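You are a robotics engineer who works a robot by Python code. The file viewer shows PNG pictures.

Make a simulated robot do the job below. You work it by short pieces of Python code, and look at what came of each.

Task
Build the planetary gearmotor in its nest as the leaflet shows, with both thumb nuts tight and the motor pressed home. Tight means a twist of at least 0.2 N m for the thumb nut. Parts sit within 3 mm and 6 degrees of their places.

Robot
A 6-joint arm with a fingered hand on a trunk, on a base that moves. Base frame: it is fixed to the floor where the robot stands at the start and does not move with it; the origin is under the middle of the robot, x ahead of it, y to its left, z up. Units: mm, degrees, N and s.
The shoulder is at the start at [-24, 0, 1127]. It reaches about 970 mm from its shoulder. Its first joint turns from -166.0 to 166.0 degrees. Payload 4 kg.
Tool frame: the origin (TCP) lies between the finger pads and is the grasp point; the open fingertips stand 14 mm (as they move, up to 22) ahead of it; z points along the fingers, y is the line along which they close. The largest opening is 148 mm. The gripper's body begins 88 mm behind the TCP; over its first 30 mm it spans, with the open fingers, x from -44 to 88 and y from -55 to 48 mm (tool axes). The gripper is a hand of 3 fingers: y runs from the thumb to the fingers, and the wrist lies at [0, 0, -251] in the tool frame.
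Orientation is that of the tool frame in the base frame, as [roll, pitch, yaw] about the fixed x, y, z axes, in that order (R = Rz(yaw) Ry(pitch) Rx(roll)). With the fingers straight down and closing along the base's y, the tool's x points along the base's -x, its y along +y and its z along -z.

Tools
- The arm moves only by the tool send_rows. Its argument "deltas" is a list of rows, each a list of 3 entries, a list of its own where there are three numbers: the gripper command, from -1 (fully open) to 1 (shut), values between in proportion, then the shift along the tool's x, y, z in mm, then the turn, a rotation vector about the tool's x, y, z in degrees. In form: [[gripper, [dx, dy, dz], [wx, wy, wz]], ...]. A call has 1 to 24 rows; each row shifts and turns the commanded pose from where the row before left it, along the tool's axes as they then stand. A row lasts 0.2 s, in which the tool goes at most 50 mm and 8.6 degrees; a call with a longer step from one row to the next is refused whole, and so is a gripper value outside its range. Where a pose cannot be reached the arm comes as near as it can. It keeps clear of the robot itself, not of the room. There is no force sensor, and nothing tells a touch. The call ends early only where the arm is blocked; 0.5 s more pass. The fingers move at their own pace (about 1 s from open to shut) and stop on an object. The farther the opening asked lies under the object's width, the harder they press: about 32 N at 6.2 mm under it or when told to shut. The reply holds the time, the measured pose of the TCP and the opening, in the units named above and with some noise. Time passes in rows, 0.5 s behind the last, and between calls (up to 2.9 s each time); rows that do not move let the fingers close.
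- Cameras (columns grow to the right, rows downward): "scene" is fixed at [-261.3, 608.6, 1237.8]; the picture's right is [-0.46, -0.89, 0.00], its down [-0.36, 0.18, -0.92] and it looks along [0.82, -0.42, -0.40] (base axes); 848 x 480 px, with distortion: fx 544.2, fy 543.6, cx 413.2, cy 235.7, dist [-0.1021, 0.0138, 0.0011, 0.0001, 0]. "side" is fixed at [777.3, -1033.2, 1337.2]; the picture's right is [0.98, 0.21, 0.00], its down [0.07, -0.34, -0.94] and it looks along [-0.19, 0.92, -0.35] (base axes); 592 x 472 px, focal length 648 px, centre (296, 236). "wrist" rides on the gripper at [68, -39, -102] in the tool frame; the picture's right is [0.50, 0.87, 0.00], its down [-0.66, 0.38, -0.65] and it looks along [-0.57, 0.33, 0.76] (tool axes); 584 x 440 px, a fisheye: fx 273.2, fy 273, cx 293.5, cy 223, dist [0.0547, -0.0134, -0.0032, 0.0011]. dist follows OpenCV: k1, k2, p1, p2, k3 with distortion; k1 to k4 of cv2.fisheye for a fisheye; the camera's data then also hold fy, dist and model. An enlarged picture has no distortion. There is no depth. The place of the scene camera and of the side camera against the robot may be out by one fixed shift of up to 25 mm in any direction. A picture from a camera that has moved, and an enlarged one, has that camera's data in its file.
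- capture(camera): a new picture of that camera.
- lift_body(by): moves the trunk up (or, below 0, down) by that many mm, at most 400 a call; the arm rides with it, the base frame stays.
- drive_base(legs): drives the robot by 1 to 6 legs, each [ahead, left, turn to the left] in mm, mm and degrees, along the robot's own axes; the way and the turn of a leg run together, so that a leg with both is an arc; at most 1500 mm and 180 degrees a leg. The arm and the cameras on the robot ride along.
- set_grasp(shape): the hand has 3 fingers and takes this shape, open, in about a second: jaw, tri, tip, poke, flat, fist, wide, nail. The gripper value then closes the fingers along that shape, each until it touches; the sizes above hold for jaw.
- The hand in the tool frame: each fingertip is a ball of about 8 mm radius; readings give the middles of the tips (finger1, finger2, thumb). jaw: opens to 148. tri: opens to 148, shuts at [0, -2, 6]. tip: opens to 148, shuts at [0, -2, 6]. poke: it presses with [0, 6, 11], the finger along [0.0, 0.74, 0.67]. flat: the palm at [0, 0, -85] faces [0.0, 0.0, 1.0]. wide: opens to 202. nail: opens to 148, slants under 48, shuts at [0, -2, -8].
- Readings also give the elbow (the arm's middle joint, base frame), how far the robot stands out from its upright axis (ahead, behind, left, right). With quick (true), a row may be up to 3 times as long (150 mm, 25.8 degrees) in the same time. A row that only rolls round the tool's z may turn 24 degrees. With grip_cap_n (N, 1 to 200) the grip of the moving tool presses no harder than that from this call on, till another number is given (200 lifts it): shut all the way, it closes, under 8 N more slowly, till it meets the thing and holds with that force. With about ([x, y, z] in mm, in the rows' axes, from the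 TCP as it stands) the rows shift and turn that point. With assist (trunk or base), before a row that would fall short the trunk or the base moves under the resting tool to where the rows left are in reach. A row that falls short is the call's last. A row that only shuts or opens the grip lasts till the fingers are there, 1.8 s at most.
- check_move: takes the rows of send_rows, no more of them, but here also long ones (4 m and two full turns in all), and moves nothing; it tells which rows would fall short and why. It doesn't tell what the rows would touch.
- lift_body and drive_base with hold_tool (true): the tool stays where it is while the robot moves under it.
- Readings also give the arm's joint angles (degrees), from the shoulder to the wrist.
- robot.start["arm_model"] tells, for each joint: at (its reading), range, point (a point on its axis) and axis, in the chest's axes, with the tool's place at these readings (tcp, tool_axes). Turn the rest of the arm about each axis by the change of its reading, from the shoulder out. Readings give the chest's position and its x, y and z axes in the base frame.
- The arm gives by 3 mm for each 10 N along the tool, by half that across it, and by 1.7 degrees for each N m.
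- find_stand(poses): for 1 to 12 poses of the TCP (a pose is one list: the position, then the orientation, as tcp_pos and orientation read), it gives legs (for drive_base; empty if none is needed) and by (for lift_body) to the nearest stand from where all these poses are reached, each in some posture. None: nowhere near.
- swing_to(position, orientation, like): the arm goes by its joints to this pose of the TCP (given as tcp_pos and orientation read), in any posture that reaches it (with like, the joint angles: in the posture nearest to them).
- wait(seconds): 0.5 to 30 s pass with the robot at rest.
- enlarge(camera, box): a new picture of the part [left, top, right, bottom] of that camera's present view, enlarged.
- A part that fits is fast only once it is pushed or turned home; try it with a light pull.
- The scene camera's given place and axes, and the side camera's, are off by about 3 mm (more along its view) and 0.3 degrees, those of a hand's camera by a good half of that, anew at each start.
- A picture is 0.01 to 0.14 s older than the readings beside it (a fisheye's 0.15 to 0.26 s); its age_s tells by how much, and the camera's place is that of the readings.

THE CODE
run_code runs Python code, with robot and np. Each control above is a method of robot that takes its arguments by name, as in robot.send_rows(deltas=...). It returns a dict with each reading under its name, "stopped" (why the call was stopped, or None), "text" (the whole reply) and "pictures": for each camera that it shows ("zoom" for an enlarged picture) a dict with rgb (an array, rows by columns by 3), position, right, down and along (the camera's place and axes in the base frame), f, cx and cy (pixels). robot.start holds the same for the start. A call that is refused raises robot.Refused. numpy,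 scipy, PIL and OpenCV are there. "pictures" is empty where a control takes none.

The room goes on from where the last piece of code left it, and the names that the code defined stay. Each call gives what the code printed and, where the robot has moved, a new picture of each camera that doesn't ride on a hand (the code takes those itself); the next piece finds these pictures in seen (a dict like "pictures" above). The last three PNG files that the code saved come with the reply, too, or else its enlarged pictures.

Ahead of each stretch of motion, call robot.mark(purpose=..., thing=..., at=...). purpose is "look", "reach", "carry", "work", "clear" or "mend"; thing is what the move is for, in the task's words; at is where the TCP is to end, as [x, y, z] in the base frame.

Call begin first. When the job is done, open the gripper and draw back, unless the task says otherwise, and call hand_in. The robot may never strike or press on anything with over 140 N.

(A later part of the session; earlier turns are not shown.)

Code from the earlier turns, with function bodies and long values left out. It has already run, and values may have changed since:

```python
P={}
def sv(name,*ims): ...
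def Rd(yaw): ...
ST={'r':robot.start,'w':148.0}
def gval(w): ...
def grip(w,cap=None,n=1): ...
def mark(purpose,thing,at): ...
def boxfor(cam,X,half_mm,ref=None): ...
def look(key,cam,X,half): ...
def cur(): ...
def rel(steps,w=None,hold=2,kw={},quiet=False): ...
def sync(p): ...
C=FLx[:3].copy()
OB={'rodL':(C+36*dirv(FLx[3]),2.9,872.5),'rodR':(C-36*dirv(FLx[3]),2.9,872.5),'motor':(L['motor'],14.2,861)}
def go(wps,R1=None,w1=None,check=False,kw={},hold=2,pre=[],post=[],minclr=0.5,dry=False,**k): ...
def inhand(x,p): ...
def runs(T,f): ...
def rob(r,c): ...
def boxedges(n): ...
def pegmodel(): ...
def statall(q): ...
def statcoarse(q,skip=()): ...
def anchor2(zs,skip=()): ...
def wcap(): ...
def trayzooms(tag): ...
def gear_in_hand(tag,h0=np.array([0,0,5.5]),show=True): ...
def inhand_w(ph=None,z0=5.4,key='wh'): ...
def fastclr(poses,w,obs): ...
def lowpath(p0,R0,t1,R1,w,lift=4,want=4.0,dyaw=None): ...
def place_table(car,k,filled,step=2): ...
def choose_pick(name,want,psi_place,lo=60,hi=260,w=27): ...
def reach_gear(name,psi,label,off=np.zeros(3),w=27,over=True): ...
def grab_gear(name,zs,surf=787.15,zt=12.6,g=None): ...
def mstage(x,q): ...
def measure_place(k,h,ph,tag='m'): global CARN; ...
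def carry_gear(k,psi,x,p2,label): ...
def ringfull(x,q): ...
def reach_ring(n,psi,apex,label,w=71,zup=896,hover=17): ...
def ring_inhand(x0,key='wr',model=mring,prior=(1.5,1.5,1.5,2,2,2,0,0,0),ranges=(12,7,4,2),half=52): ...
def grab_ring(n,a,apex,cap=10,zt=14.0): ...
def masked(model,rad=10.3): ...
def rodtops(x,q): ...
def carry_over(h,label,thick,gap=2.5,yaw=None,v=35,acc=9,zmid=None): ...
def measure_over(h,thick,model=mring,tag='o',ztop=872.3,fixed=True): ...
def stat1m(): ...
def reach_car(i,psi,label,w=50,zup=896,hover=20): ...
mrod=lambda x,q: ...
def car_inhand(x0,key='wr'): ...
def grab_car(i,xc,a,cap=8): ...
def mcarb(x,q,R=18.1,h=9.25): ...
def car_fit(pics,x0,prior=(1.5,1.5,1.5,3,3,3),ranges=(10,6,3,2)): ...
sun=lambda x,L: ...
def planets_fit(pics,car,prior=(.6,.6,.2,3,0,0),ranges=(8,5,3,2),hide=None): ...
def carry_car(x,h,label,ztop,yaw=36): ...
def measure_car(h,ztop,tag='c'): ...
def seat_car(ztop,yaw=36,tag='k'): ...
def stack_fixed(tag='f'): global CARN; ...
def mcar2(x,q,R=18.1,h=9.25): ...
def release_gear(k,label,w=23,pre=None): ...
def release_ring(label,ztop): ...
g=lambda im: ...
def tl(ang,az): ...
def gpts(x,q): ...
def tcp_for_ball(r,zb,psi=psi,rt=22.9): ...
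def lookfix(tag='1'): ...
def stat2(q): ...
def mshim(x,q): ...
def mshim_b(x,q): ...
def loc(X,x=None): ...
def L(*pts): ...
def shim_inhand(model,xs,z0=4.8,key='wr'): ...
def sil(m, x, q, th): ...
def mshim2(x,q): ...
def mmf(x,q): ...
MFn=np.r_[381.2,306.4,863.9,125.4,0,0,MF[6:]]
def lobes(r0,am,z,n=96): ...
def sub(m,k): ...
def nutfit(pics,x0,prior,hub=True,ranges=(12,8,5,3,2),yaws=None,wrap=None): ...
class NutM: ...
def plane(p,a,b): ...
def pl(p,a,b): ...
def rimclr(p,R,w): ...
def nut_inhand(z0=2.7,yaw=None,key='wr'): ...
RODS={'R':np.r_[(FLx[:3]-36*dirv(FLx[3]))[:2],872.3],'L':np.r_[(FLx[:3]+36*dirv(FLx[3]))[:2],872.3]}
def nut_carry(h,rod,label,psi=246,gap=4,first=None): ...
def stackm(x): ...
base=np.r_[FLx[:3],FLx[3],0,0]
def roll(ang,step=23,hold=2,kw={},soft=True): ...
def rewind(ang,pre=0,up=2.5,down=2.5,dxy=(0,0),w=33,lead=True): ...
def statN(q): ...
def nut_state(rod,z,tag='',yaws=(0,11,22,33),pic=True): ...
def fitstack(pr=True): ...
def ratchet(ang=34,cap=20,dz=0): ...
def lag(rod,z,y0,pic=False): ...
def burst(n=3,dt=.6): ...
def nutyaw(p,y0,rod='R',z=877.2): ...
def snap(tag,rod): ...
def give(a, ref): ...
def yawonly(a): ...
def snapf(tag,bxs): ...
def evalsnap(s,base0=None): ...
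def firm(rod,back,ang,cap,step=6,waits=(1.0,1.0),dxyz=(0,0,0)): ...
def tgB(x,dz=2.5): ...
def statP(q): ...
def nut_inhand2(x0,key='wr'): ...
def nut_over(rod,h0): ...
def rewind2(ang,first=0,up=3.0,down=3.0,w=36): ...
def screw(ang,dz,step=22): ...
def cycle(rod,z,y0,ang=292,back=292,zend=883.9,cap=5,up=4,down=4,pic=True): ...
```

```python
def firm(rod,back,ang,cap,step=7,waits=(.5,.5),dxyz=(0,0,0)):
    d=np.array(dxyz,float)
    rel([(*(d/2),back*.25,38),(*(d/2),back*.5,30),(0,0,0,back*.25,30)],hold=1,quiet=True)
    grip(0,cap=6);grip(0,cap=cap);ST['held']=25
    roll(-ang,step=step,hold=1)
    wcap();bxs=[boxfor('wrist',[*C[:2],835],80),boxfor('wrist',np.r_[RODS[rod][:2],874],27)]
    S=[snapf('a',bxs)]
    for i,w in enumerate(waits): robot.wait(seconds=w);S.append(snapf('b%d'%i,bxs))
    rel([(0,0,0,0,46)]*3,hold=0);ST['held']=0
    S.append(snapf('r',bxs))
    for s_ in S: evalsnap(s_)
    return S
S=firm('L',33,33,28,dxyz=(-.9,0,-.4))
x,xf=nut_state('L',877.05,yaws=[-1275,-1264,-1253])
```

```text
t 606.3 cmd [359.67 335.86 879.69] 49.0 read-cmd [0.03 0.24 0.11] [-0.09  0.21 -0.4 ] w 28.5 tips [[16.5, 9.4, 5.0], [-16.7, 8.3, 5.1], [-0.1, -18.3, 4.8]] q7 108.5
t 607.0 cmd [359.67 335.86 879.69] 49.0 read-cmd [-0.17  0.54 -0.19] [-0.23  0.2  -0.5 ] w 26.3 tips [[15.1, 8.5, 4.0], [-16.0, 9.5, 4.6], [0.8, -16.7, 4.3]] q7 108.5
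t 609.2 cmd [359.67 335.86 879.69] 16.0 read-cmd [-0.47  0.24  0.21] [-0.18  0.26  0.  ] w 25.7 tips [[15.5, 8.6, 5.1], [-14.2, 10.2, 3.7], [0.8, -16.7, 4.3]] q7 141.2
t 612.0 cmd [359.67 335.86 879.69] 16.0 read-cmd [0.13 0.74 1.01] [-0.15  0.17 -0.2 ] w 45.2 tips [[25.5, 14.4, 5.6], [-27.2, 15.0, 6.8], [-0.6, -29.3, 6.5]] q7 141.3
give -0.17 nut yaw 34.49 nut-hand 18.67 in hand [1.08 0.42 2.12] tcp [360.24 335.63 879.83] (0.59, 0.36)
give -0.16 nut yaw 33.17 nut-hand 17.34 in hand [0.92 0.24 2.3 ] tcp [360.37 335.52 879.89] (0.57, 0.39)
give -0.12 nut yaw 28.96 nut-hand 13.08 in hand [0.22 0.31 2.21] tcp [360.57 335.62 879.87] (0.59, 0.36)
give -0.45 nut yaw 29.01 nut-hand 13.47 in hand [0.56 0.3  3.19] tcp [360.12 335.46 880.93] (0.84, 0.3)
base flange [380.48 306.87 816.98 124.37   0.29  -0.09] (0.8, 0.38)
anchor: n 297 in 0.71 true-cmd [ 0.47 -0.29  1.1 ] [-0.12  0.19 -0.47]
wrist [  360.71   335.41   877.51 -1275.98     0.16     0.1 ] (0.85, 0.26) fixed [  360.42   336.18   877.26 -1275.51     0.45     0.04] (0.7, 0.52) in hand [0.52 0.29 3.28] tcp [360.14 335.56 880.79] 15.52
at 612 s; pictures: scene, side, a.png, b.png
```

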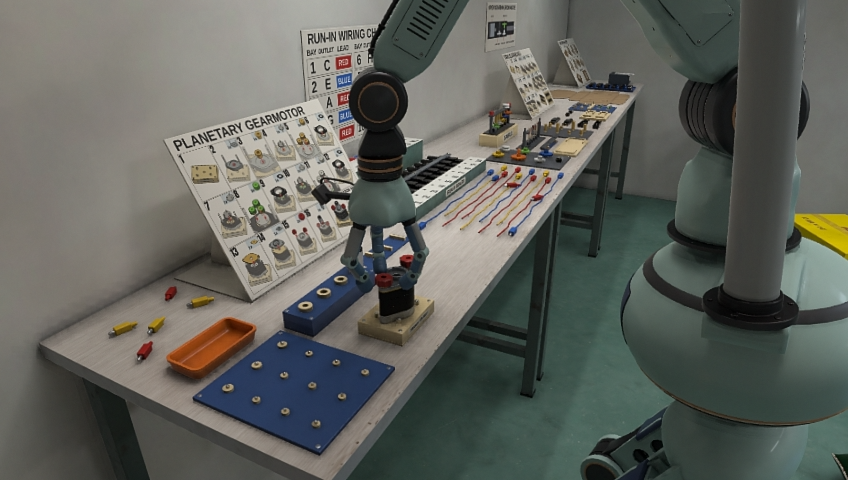

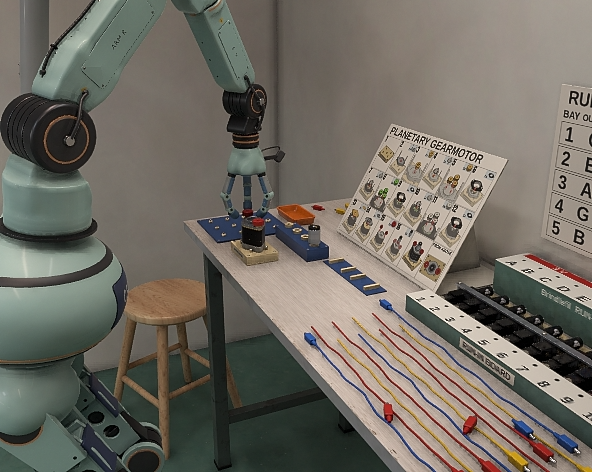

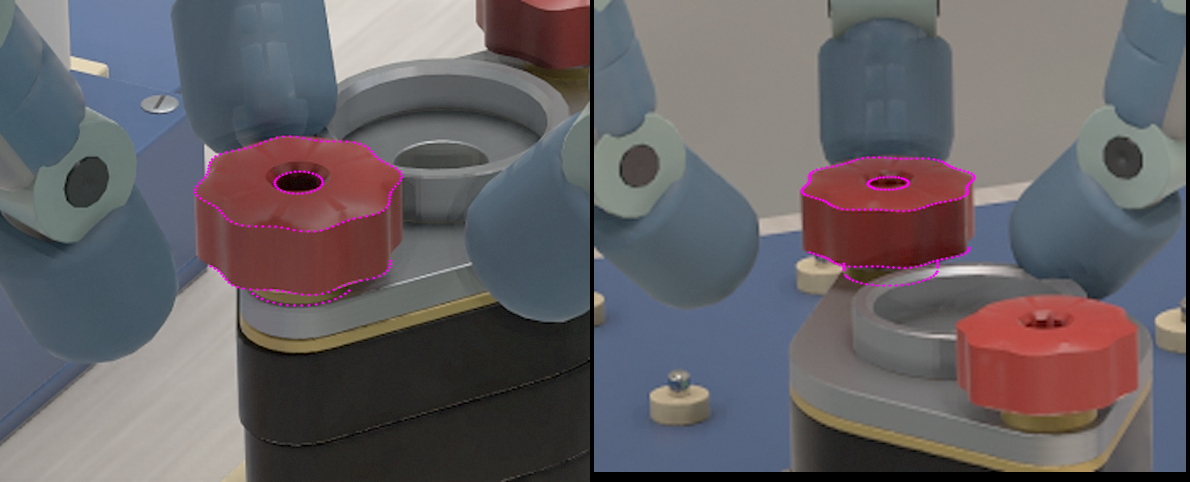

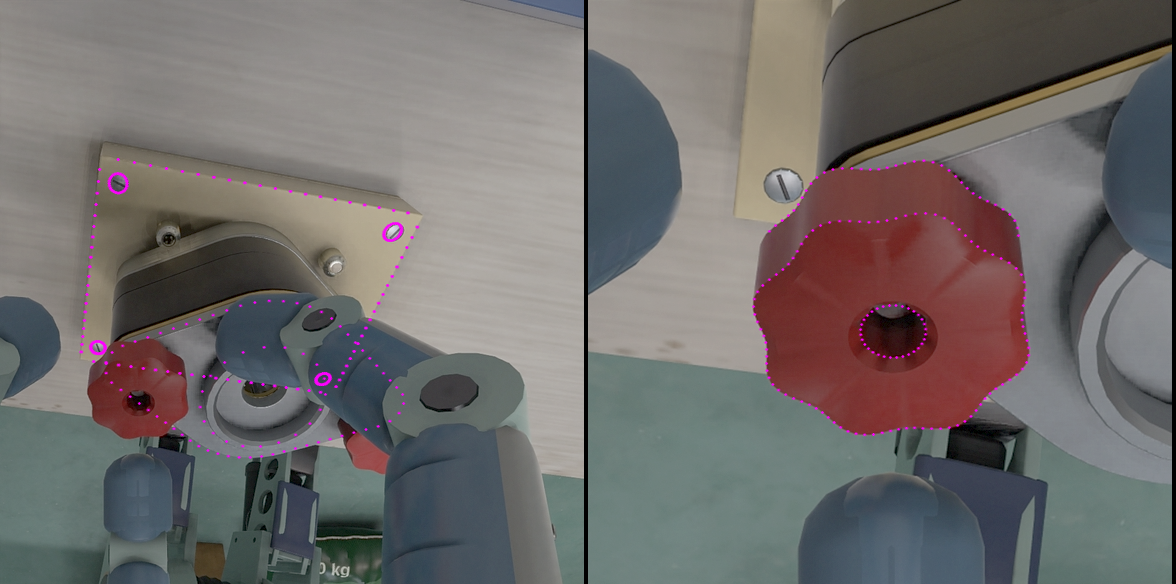

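```python
S=firm('L',33,33,28,dxyz=(0,0,-.2))
x,xf=nut_state('L',877.05,yaws=[-1300,-1289,-1311],pic=False)
hn=inhand(x,P['wr'])[0];assert np.linalg.norm(hn[:2])<1.6 and hn[2]<4.2
S=firm('L',33,33,28)
x,xf=nut_state('L',877.0,yaws=[x[3]-22,x[3]-11,x[3]-33])
```

```text
t 614.0 cmd [359.67 335.86 879.49] 49.0 read-cmd [-0.47 -0.56 -0.29] [-0.09  0.35 -0.4 ] w 29.7 tips [[15.2, 8.8, 4.6], [-15.5, 10.1, 4.4], [-0.1, -18.9, 4.1]] q7 108.0
t 614.7 cmd [359.67 335.86 879.49] 49.0 read-cmd [-0.57 -0.36 -0.79] [-0.09  0.35 -0.4 ] w 28.8 tips [[14.4, 9.2, 4.1], [-14.7, 9.0, 3.5], [-0.6, -17.8, 3.5]] q7 108.0
t 616.4 cmd [359.67 335.86 879.49] 16.0 read-cmd [-0.77 -0.36 -0.69] [ 0.11  0.34 -0.2 ] w 28.7 tips [[16.4, 7.7, 3.6], [-13.4, 9.8, 3.4], [-0.6, -17.8, 3.5]] q7 140.5
t 618.8 cmd [359.67 335.86 879.49] 16.0 read-cmd [-0.17  0.44 -0.39] [ 0.14  0.25 -0.3 ] w 46.2 tips [[27.2, 14.4, 6.3], [-27.0, 16.5, 5.4], [0.1, -30.9, 5.8]] q7 140.6
give -0.1 nut yaw 9.57 nut-hand -6.33 in hand [1.66 0.13 2.28] tcp [359.77 335.49 879.76] (0.58, 0.35)
give -0.15 nut yaw 7.95 nut-hand -7.89 in hand [1.41 0.11 2.36] tcp [359.97 335.61 879.79] (0.57, 0.37)
give -0.02 nut yaw 4.47 nut-hand -11.51 in hand [0.81 0.16 2.22] tcp [360.55 336.14 879.82] (0.56, 0.48)
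give -0.26 nut yaw 4.93 nut-hand -10.8 in hand [0.12 0.53 2.89] tcp [360.22 335.96 879.47] (0.84, 0.26)
base flange [380.52 306.88 816.93 124.36   0.25  -0.09] (0.81, 0.34)
anchor: n 315 in 0.67 true-cmd [0.58 0.19 0.15] [-0.07  0.38 -0.27]
wrist [  360.47   335.57   876.68 -1300.11     0.03     0.1 ] (0.84, 0.26) fixed [  360.45   336.2    877.01 -1299.84     0.44     0.11] (0.69, 0.5) in hand [0.1  0.52 2.95] tcp [360.25 336.05 879.63] 15.73
t 620.8 cmd [359.67 335.86 879.49] 49.0 read-cmd [ 0.13  0.14 -0.29] [-0.03  0.42 -0.5 ] w 31.6 tips [[15.8, 9.2, 4.1], [-15.7, 10.2, 4.5], [-0.5, -19.8, 3.8]] q7 108.1
t 621.9 cmd [359.67 335.86 879.49] 49.0 read-cmd [ 0.03  0.14 -1.09] [-0.03  0.42 -0.5 ] w 31.4 tips [[14.9, 9.5, 3.2], [-14.8, 8.8, 3.4], [0.2, -18.4, 2.7]] q7 108.1
t 623.8 cmd [359.67 335.86 879.49] 16.0 read-cmd [-0.47  0.04 -0.99] [-0.04  0.51  0.2 ] w 30.8 tips [[16.5, 7.1, 2.8], [-11.8, 12.7, 3.6], [0.2, -18.4, 2.7]] q7 140.3
t 626.8 cmd [359.67 335.86 879.49] 16.0 read-cmd [-0.67  1.64 -0.49] [ 0.01  0.32 -0.3 ] w 47.0 tips [[28.1, 16.0, 4.8], [-25.9, 14.5, 5.1], [0.3, -31.0, 5.8]] q7 141.1
give 0.07 nut yaw 36.48 nut-hand 20.42 in hand [0.86 0.11 2.29] tcp [359.89 335.19 879.55] (0.59, 0.33)
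give 0.09 nut yaw 33.84 nut-hand 17.76 in hand [0.57 0.06 2.36] tcp [359.97 335.21 879.6 ] (0.59, 0.43)
give 0.01 nut yaw 27.8 nut-hand 11.79 in hand [-0.11 -0.29  2.56] tcp [360.55 335.26 880.28] (0.54, 0.32)
give -0.4 nut yaw 27.73 nut-hand 12.14 in hand [0.55 1.16 3.19] tcp [359.83 336.21 880.59] (0.88, 0.24)
base flange [380.51 306.86 816.95 124.4    0.31  -0.12] (0.81, 0.31)
anchor: n 321 in 0.67 true-cmd [0.11 0.22 0.55] [ 0.12  0.26 -0.3 ]
wrist [  360.56   335.09   876.73 -1322.13     0.28     0.09] (0.89, 0.25) fixed [  360.38   336.15   876.95 -1322.14     0.46     0.07] (0.68, 0.5) in hand [0.49 1.17 3.3 ] tcp [359.78 336.08 880.03] 15.7
at 627 s; pictures: scene, side, a.png, b.png
```

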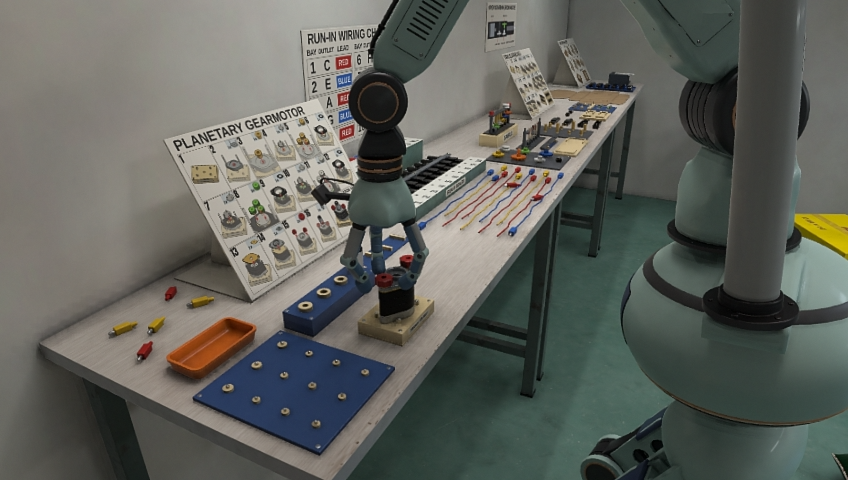

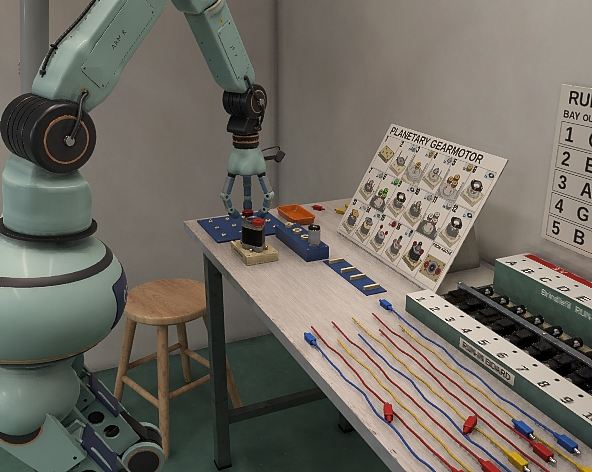

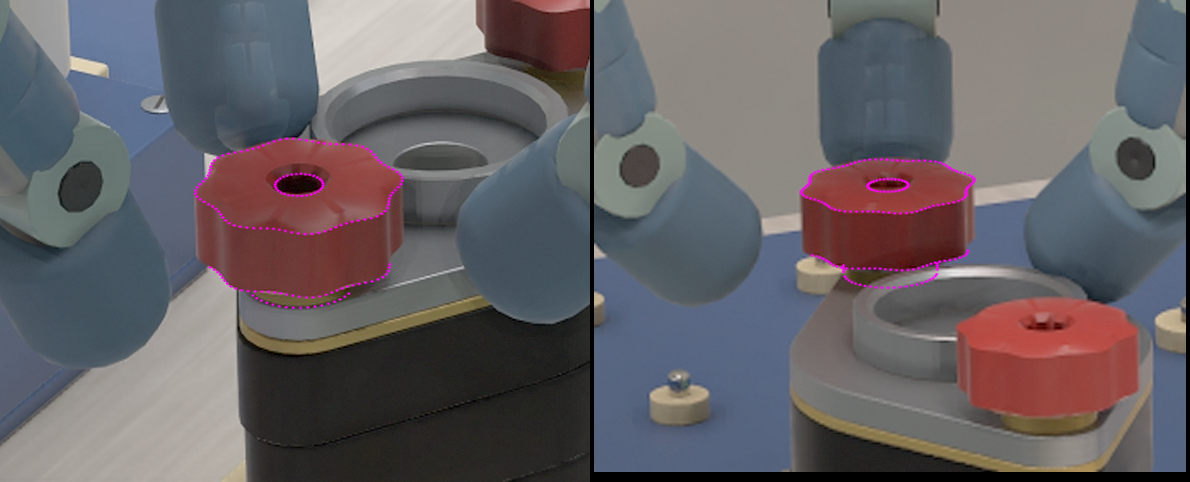

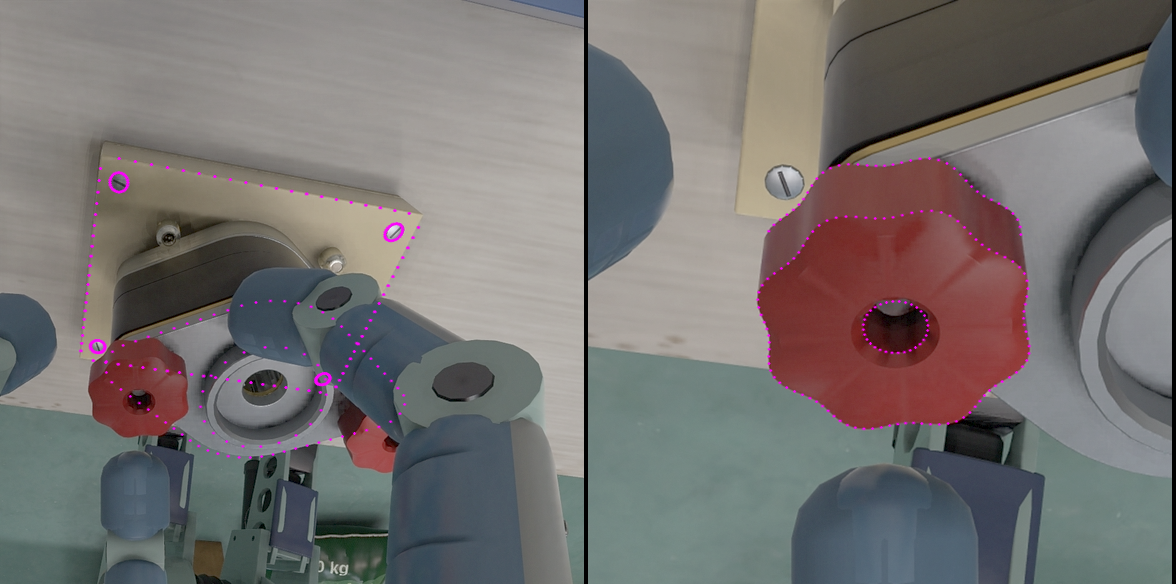

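```python
S=firm('L',33,33,28,dxyz=(.2,-.5,0),waits=(.5,1.))
x,xf=nut_state('L',876.9,yaws=[x[3]-22,x[3]-11,x[3]-33],pic=False)
hn=inhand(x,P['wr'])[0];assert np.linalg.norm(hn[:2])<1.8 and hn[2]<4.2
S=firm('L',33,33,28,waits=(.5,1.))
x,xf=nut_state('L',876.85,yaws=[x[3]-22,x[3]-11,x[3]-33])
```

```text
t 629.4 cmd [359.87 335.36 879.49] 49.0 read-cmd [-0.77 -0.66 -0.19] [-0.15  0.13 -0.4 ] w 31.5 tips [[17.2, 10.5, 3.8], [-16.5, 9.4, 5.0], [-0.1, -20.3, 4.7]] q7 108.3
t 630.0 cmd [359.87 335.36 879.49] 49.0 read-cmd [-0.67 -0.66 -0.69] [-0.15  0.13 -0.4 ] w 30.5 tips [[14.6, 8.9, 3.7], [-15.1, 9.3, 3.0], [-0.5, -19.4, 2.4]] q7 108.4
t 631.9 cmd [359.87 335.36 879.49] 16.0 read-cmd [ 0.23  1.14 -0.59] [ 0.11  0.34 -0.1 ] w 30.6 tips [[15.4, 3.3, 3.4], [-11.5, 13.0, 2.8], [-0.3, -18.6, 3.0]] q7 140.4
t 635.3 cmd [359.87 335.36 879.49] 16.0 read-cmd [ 0.23  1.54 -0.39] [ 0.14  0.25 -0.3 ] w 46.8 tips [[31.9, 15.1, 7.0], [-26.8, 16.4, 5.6], [0.2, -31.4, 6.2]] q7 140.8
give -0.07 nut yaw 24.83 nut-hand 8.91 in hand [ 0.14 -0.2   1.78] tcp [360.29 335.1  878.06] (0.54, 0.36)
give -0.0 nut yaw 24.94 nut-hand 8.95 in hand [-0.63 -0.35  1.8 ] tcp [360.76 335.26 878.56] (0.55, 0.44)
give -0.36 nut yaw 41.41 nut-hand -19.23 in hand [-0.63 -0.23  3.82] tcp [358.65 339.69 881.42] (0.2, 0.5)
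give -0.27 nut yaw 20.99 nut-hand 5.26 in hand [0.68 0.48 1.92] tcp [360.41 335.94 877.96] (0.26, 0.79)
base flange [380.58 305.77 818.1  125.84   1.92  -2.49] (0.77, 0.37)
anchor: n 342 in 0.73 true-cmd [ 0.82  0.89 -1.69] [ 0.39  0.19 -0.21]
wrist [  358.88   333.59   874.23 -1336.85   -15.32    12.61] (0.27, 0.89) fixed [  359.62   334.1    877.08 -1336.72    -1.02    -2.28] (0.34, 0.62) in hand [-2.46  2.09  3.56] tcp [360.69 336.24 877.8 ] 15.78
Traceback (most recent call last):
  File "code290", line 3, in <module>
    hn=inhand(x,P['wr'])[0];assert np.linalg.norm(hn[:2])<1.8 and hn[2]<4.2
                                   ^^^^^^^^^^^^^^^^^^^^^^^^^^^^^^^^^^^^^^^^
AssertionError
at 635 s; pictures: scene, side, 2049_zoom.png, 2050_zoom.png, 2051_zoom.png
```

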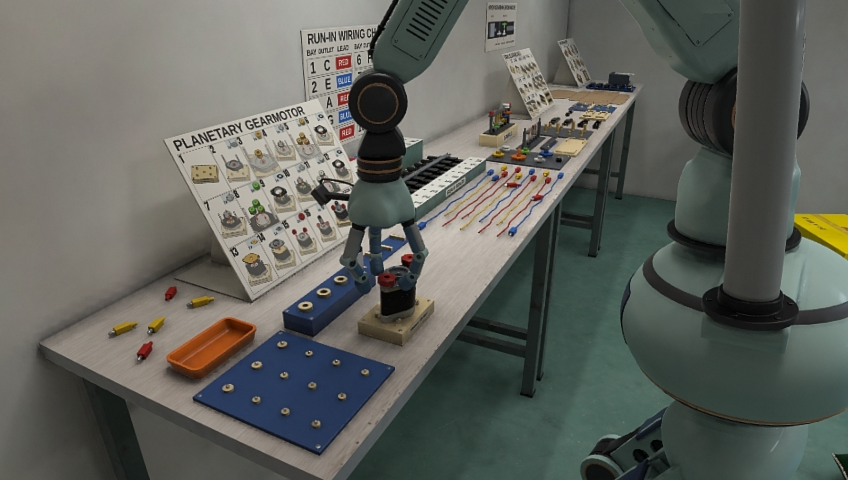

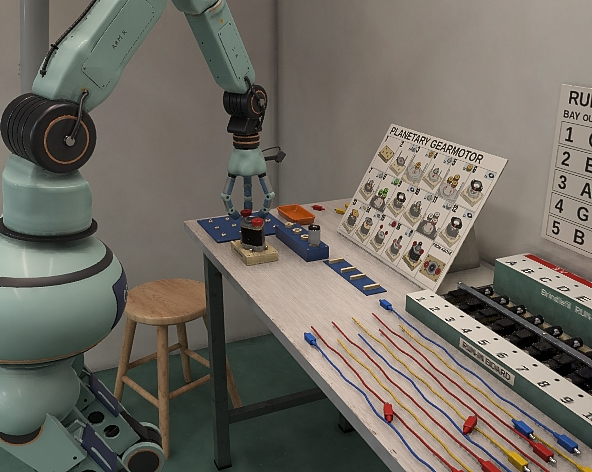

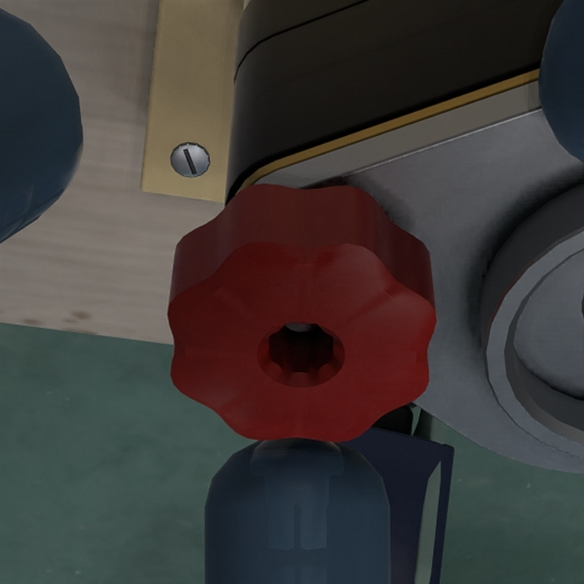

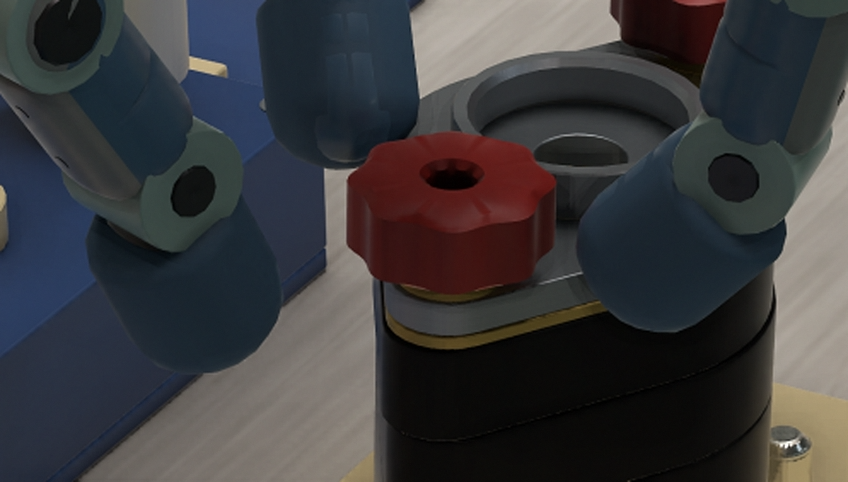

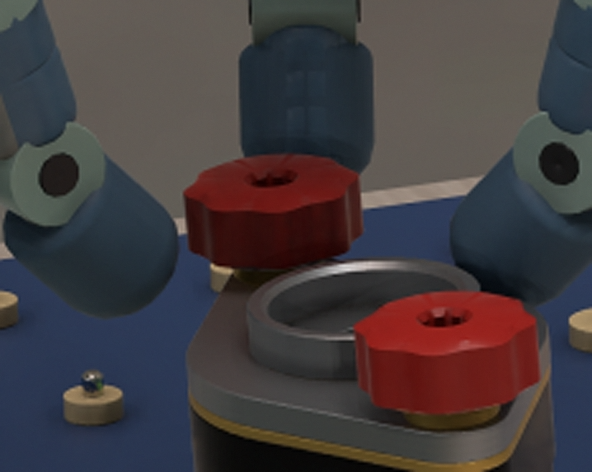

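```python
mark('mend','gearmotor stack',cur()[0]+[0,0,1.2])
rel([(0,0,0,1.5,44),(0,0,.1,2.5,42),(0,0,.2,3,40),(0,0,.3,3,40),(0,0,.3,4,40),(0,0,.3,3,40)],hold=2)
base[:]=[380.5,306.85,816.95,124.4,0,0]
x,xf=nut_state('L',876.9,yaws=[-1325,-1336,-1314])
b=look('sb3','scene',[*C[:2],840],60);c_=look('db3','side',[*C[:2],840],64)
sv('c.png',g(b['rgb'])[:,130:720],g(c_['rgb']))
```

```text
t 637.2 cmd [359.87 335.36 880.69] 33.0 read-cmd [-0.57  0.24 -0.69] [-0.03  0.22 -0.3 ] w 39.7 tips [[25.8, 13.6, 6.5], [-25.4, 13.7, 6.0], [-0.6, -27.1, 6.4]] q7 124.1
base flange [381.5  306.91 816.93 126.03   0.24  -0.02] (0.78, 0.29)
anchor: n 334 in 0.68 true-cmd [ 0.05 -0.46 -1.11] [ 0.01  0.19 -0.46]
wrist [  360.69   334.69   876.38 -1328.65     0.33     0.12] (0.84, 0.26) fixed [  360.57   335.62   876.95 -1328.97     0.62     0.11] (0.69, 0.5) in hand [0.55 0.59 3.19] tcp [359.92 334.9  879.57] 32.53
at 637 s; pictures: scene, side, a.png, b.png, c.png
```

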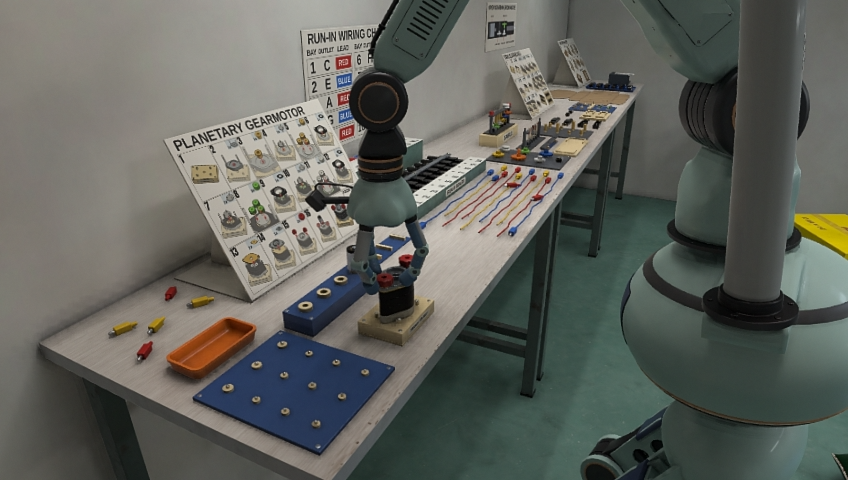

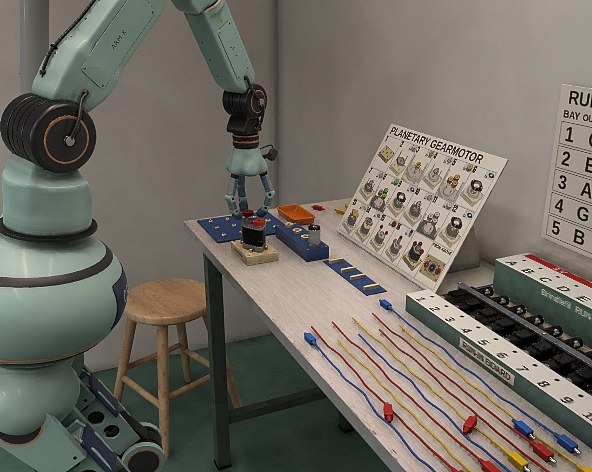

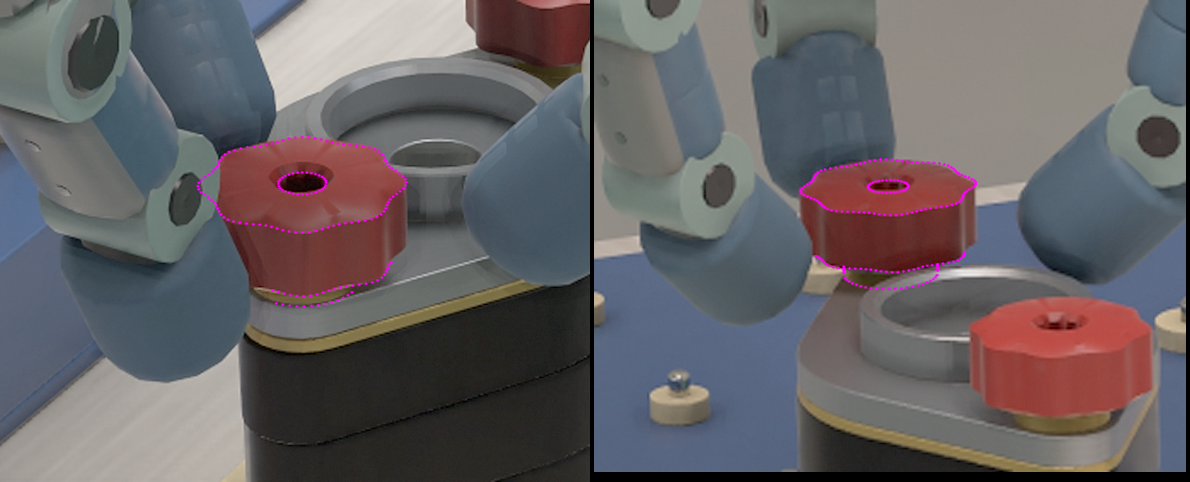

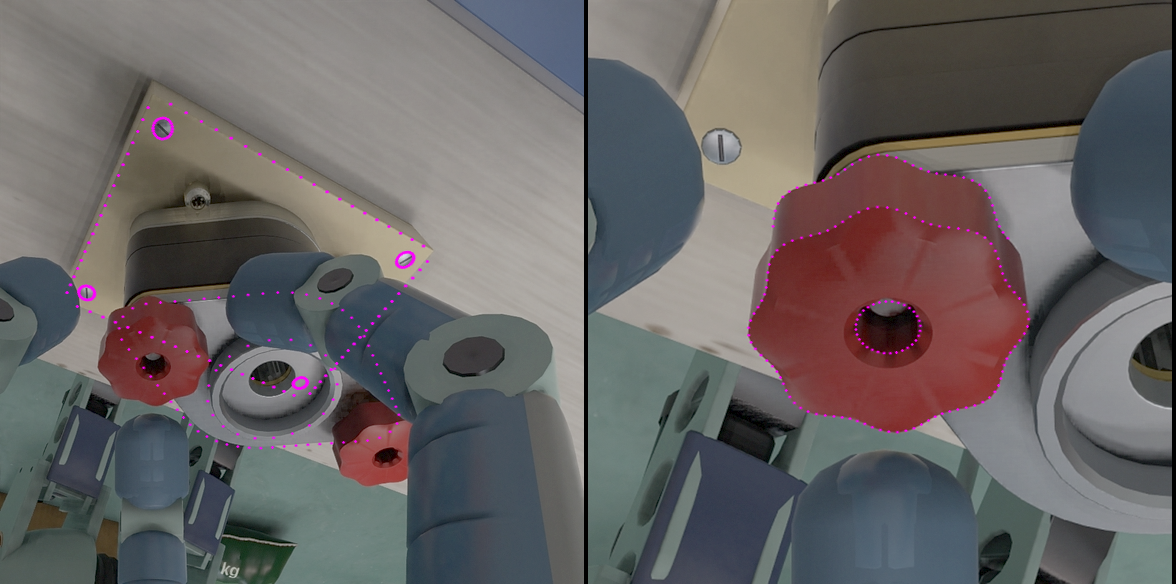

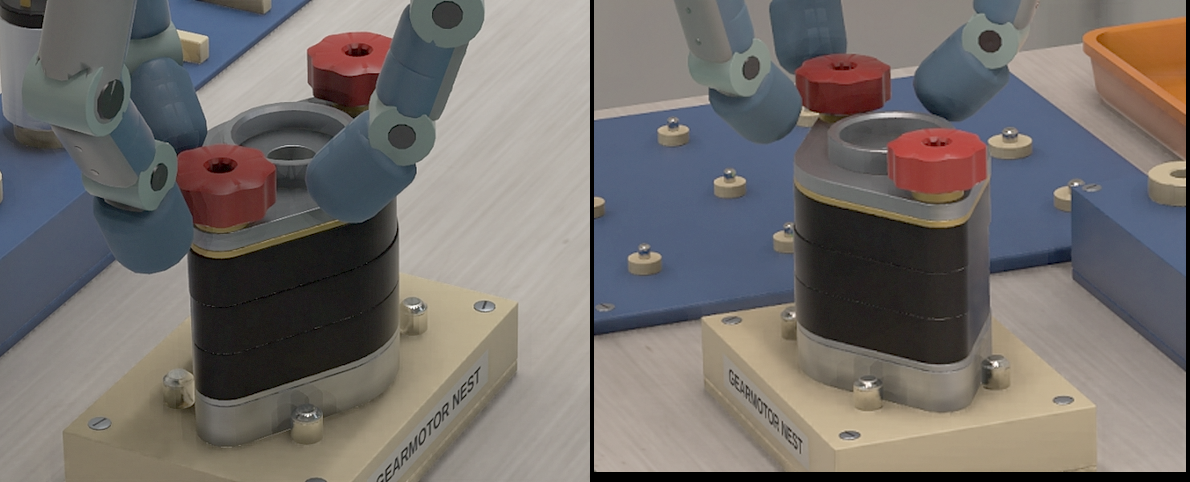

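```python
mark('work','second thumb nut',np.r_[RODS['L'][:2],880.2])
def firm(rod,back,ang,cap,step=6,waits=(.5,1.),dxyz=(0,0,0),w0=38,wo=38):
    d=np.array(dxyz,float)
    rel([(*(d/2),back*.25,w0),(*(d/2),back*.5,w0),(0,0,0,back*.25,w0)],hold=0,quiet=True)
    grip(0,cap=cap);ST['held']=25
    roll(-ang,step=step,hold=1)
    wcap();bxs=[boxfor('wrist',[*C[:2],835],80),boxfor('wrist',np.r_[RODS[rod][:2],874],27)]
    S=[snapf('a',bxs)]
    for i,w in enumerate(waits): robot.wait(seconds=w);S.append(snapf('b%d'%i,bxs))
    rel([(0,0,0,0,wo)]*3,hold=0);ST['held']=0
    S.append(snapf('r',bxs))
    for s_ in S: evalsnap(s_)
    return S
S=firm('L',14,25,28,dxyz=(.3,0,0),w0=36,wo=36)
x,xf=nut_state('L',876.9,yaws=[-1335,-1346,-1324])
```

```text
t 640.0 cmd [360.17 335.36 880.69] 47.0 read-cmd [-0.37 -0.36  0.01] [-0.15  0.28 -0.4 ] w 21.8 tips [[16.1, 9.7, 5.1], [-15.0, 8.5, 5.1], [0.0, -16.8, 5.3]] q7 110.1
t 641.9 cmd [360.17 335.36 880.69] 22.0 read-cmd [-0.67 -0.16 -0.09] [0.22 0.52 0.  ] w 21.8 tips [[18.1, 4.7, 5.2], [-10.7, 12.2, 4.4], [0.0, -16.8, 5.3]] q7 134.1
t 645.3 cmd [360.17 335.36 880.69] 22.0 read-cmd [ 0.13  0.94 -0.89] [-0.02  0.32 -0.5 ] w 38.9 tips [[37.6, 17.1, 9.5], [-23.1, 12.7, 5.7], [0.1, -26.5, 6.4]] q7 135.0
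give 0.02 nut yaw 17.56 nut-hand -4.45 in hand [2.05 0.35 2.68] tcp [360.39 334.41 879.23] (0.54, 0.39)
give 0.06 nut yaw 15.22 nut-hand -6.83 in hand [1.78 0.27 2.67] tcp [360.6  334.44 879.28] (0.6, 0.42)
give -0.25 nut yaw 32.76 nut-hand 11.02 in hand [ 4.8  -3.52 -6.43] tcp [361.09 335.31 882.3 ] (0.16, 0.7)
give -0.59 nut yaw 44.47 nut-hand -21.93 in hand [-0.41  0.93  4.63] tcp [360.36 334.83 880.28] (0.87, 0.25)
base flange [381.12 306.07 816.94 126.66   0.28  -0.11] (0.8, 0.38)
anchor: n 314 in 0.69 true-cmd [ 0.25 -0.46  0.05] [-0.31  0.51 -0.57]
wrist [  360.39   333.88   876.21 -1350.48    -0.08     0.37] (0.89, 0.26) fixed [  359.96   334.64   876.89 -1350.22     0.49     0.18] (0.71, 0.5) in hand [-0.36  0.93  4.53] tcp [360.43 334.9  880.74] 21.42
at 645 s; pictures: scene, side, a.png, b.png
```

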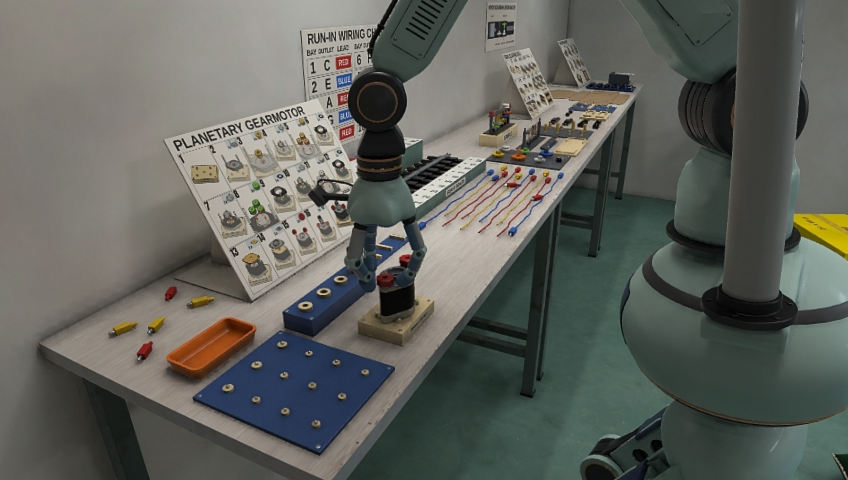

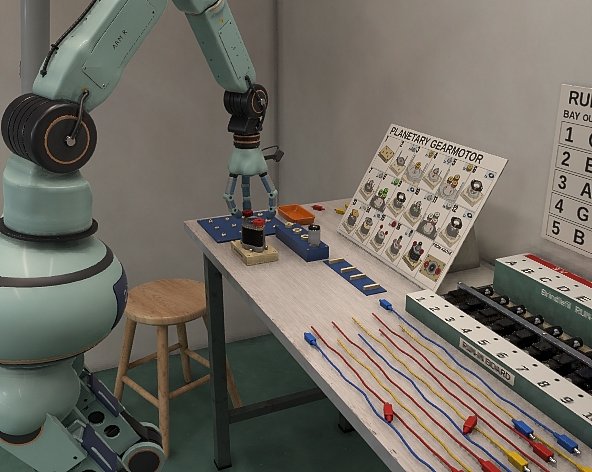

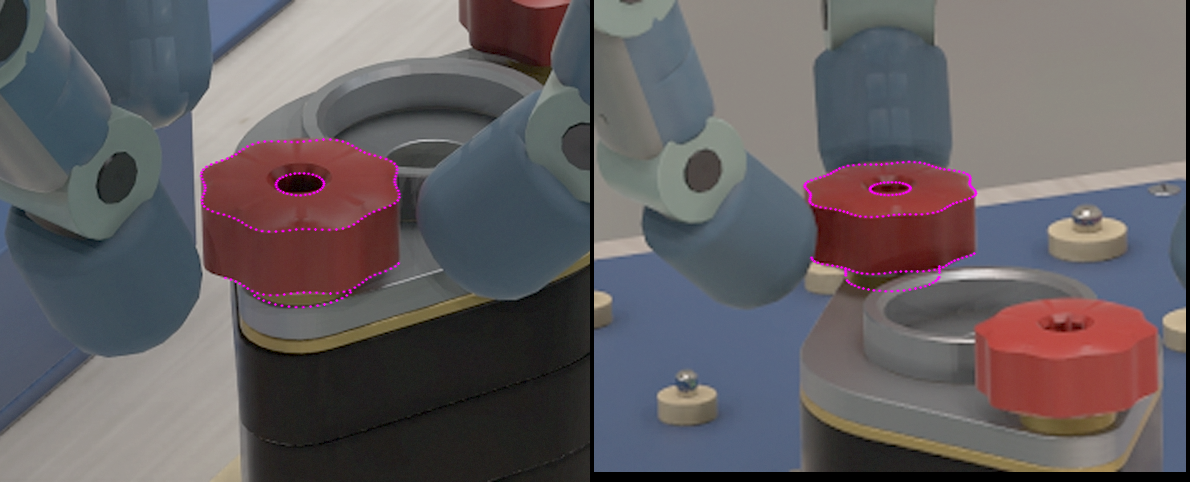

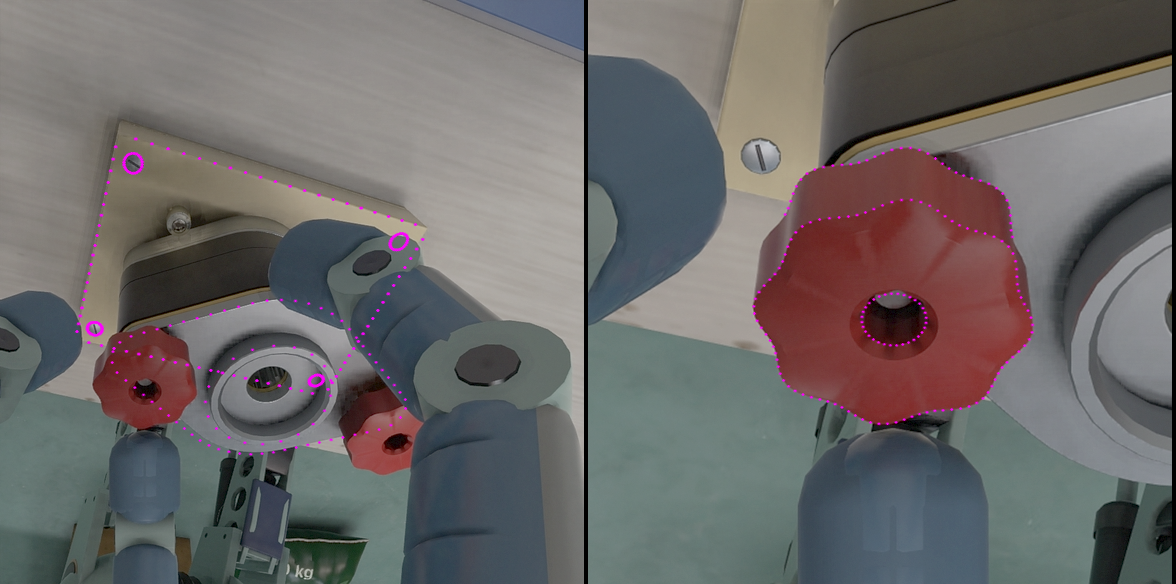

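```python
sv('a.png',g(S[1][0]['rgb']),g(S[2][0]['rgb']));sv('b.png',g(S[1][1]['rgb']),g(S[2][1]['rgb']))
b=look('sb3','scene',[*C[:2],865],70);c_=look('db3','side',[*C[:2],865],70)
sv('c.png',g(b['rgb'])[:,130:720],g(c_['rgb']))
```

```text
at 645 s; pictures: a.png, b.png, c.png
```

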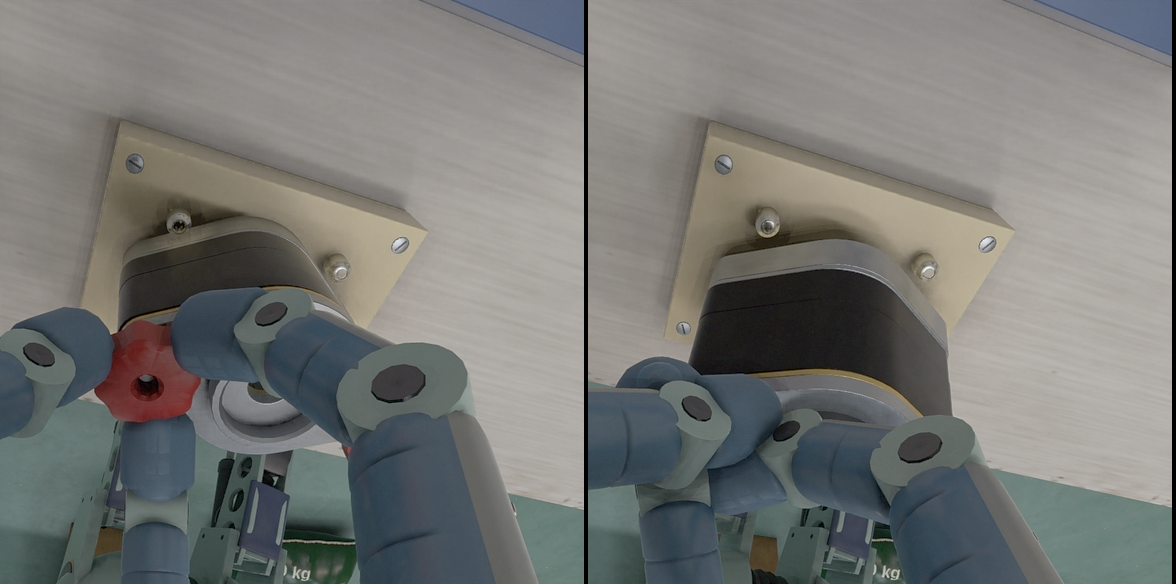

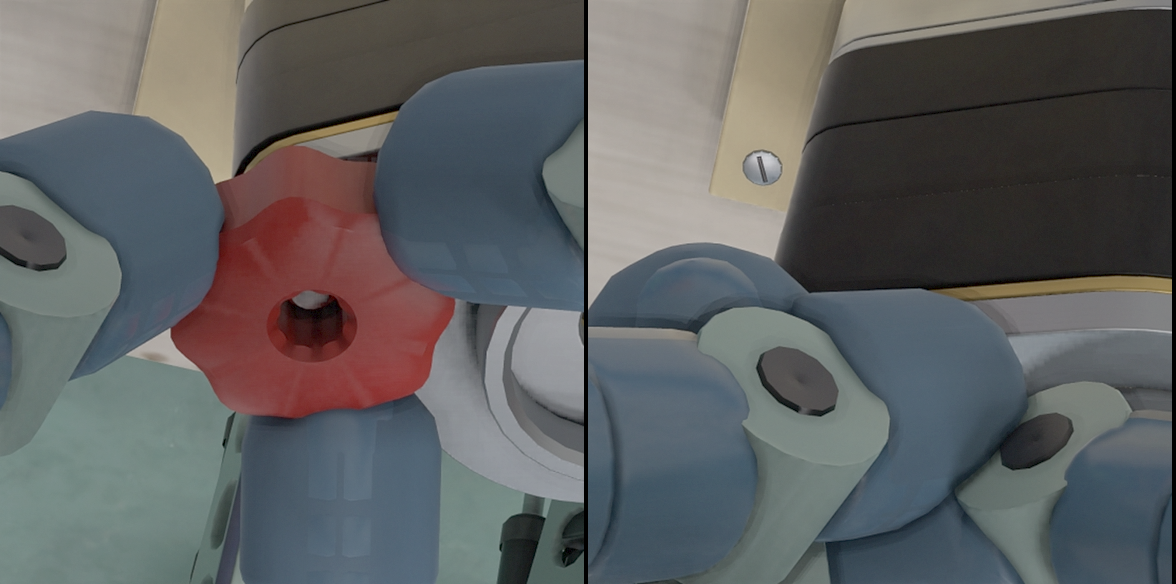

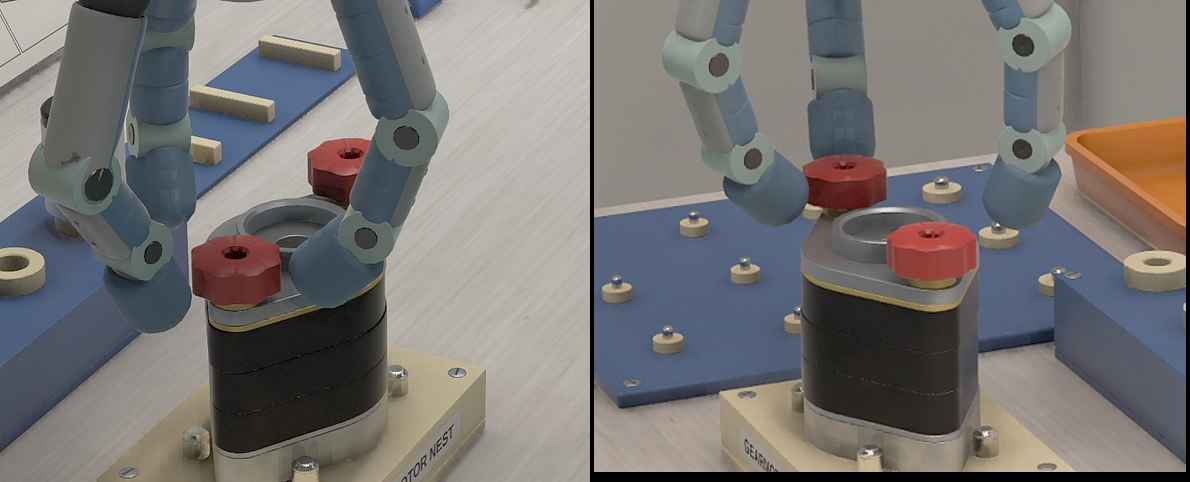

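```python
ST['true']=cur();xl,b,c_,mb=fitstack()
OB['nutL']=(np.r_[RODS['L'][:2],877],13.4,878);OB['nutR']=(np.r_[RODS['R'][:2],877],13.4,878);OB['rodR']=(RODS['R'].copy(),2.9,872.5);OB['rodL']=(RODS['L'].copy(),2.9,872.5);OB['boss']=(MFn[:3].copy(),17.1,870);OB['flange']=(MFn[:3].copy(),26.5,864)
sync(P['wa']);p,R=cur();tg=np.r_[RODS['R'][:2]+[.4,.3],880.6];mark('work','first thumb nut',tg);print(p,tg)
ST['w']=40
go([p+[0,0,25],tg+[0,0,25],tg+[0,0,12]],Rd(107),38,rad=[7,7],v=22,acc=8,rs=(17,8),check=True,minclr=-1.5,pre=[[gval(46),[0,0,0],[0,0,0]]])
x,xf=nut_state('R',876.95,yaws=[-891,-880,-902,-913])
```

```text
base flange [381.11 306.08 816.96 126.69   0.32  -0.12] (0.81, 0.34)
[360.43 334.9  880.74] [403.02 277.51 880.6 ]
clearance {'flange': 3.0, 'boss': 0.8, 'nutL': 4.9}
18 rows; t 649.9 cmd [403.03 277.51 892.6 ] 107.0 read-cmd [ 0.67  0.49 -0.3 ] [ 0.28 -0.23  0.2 ] w 39.2 tips [[24.2, 13.6, 5.9], [-23.6, 14.5, 6.1], [-0.2, -27.0, 6.6]] q7 40.0
base flange [381.29 305.97 816.93 126.65   0.22  -0.18] (0.83, 0.34)
anchor: n 387 in 0.68 true-cmd [ 1.47 -0.17  0.33] [ 0.08 -0.14  0.28]
wrist [ 403.74  276.84  876.18 -891.63   -0.17    0.22] (0.88, 0.26) fixed [ 402.94  277.16  876.98 -891.65    0.34   -0.02] (0.65, 0.48) in hand [-0.26 -0.92 16.75] tcp [404.5  277.34 892.93] 107.28
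at 650 s; pictures: scene, side, a.png, b.png
```

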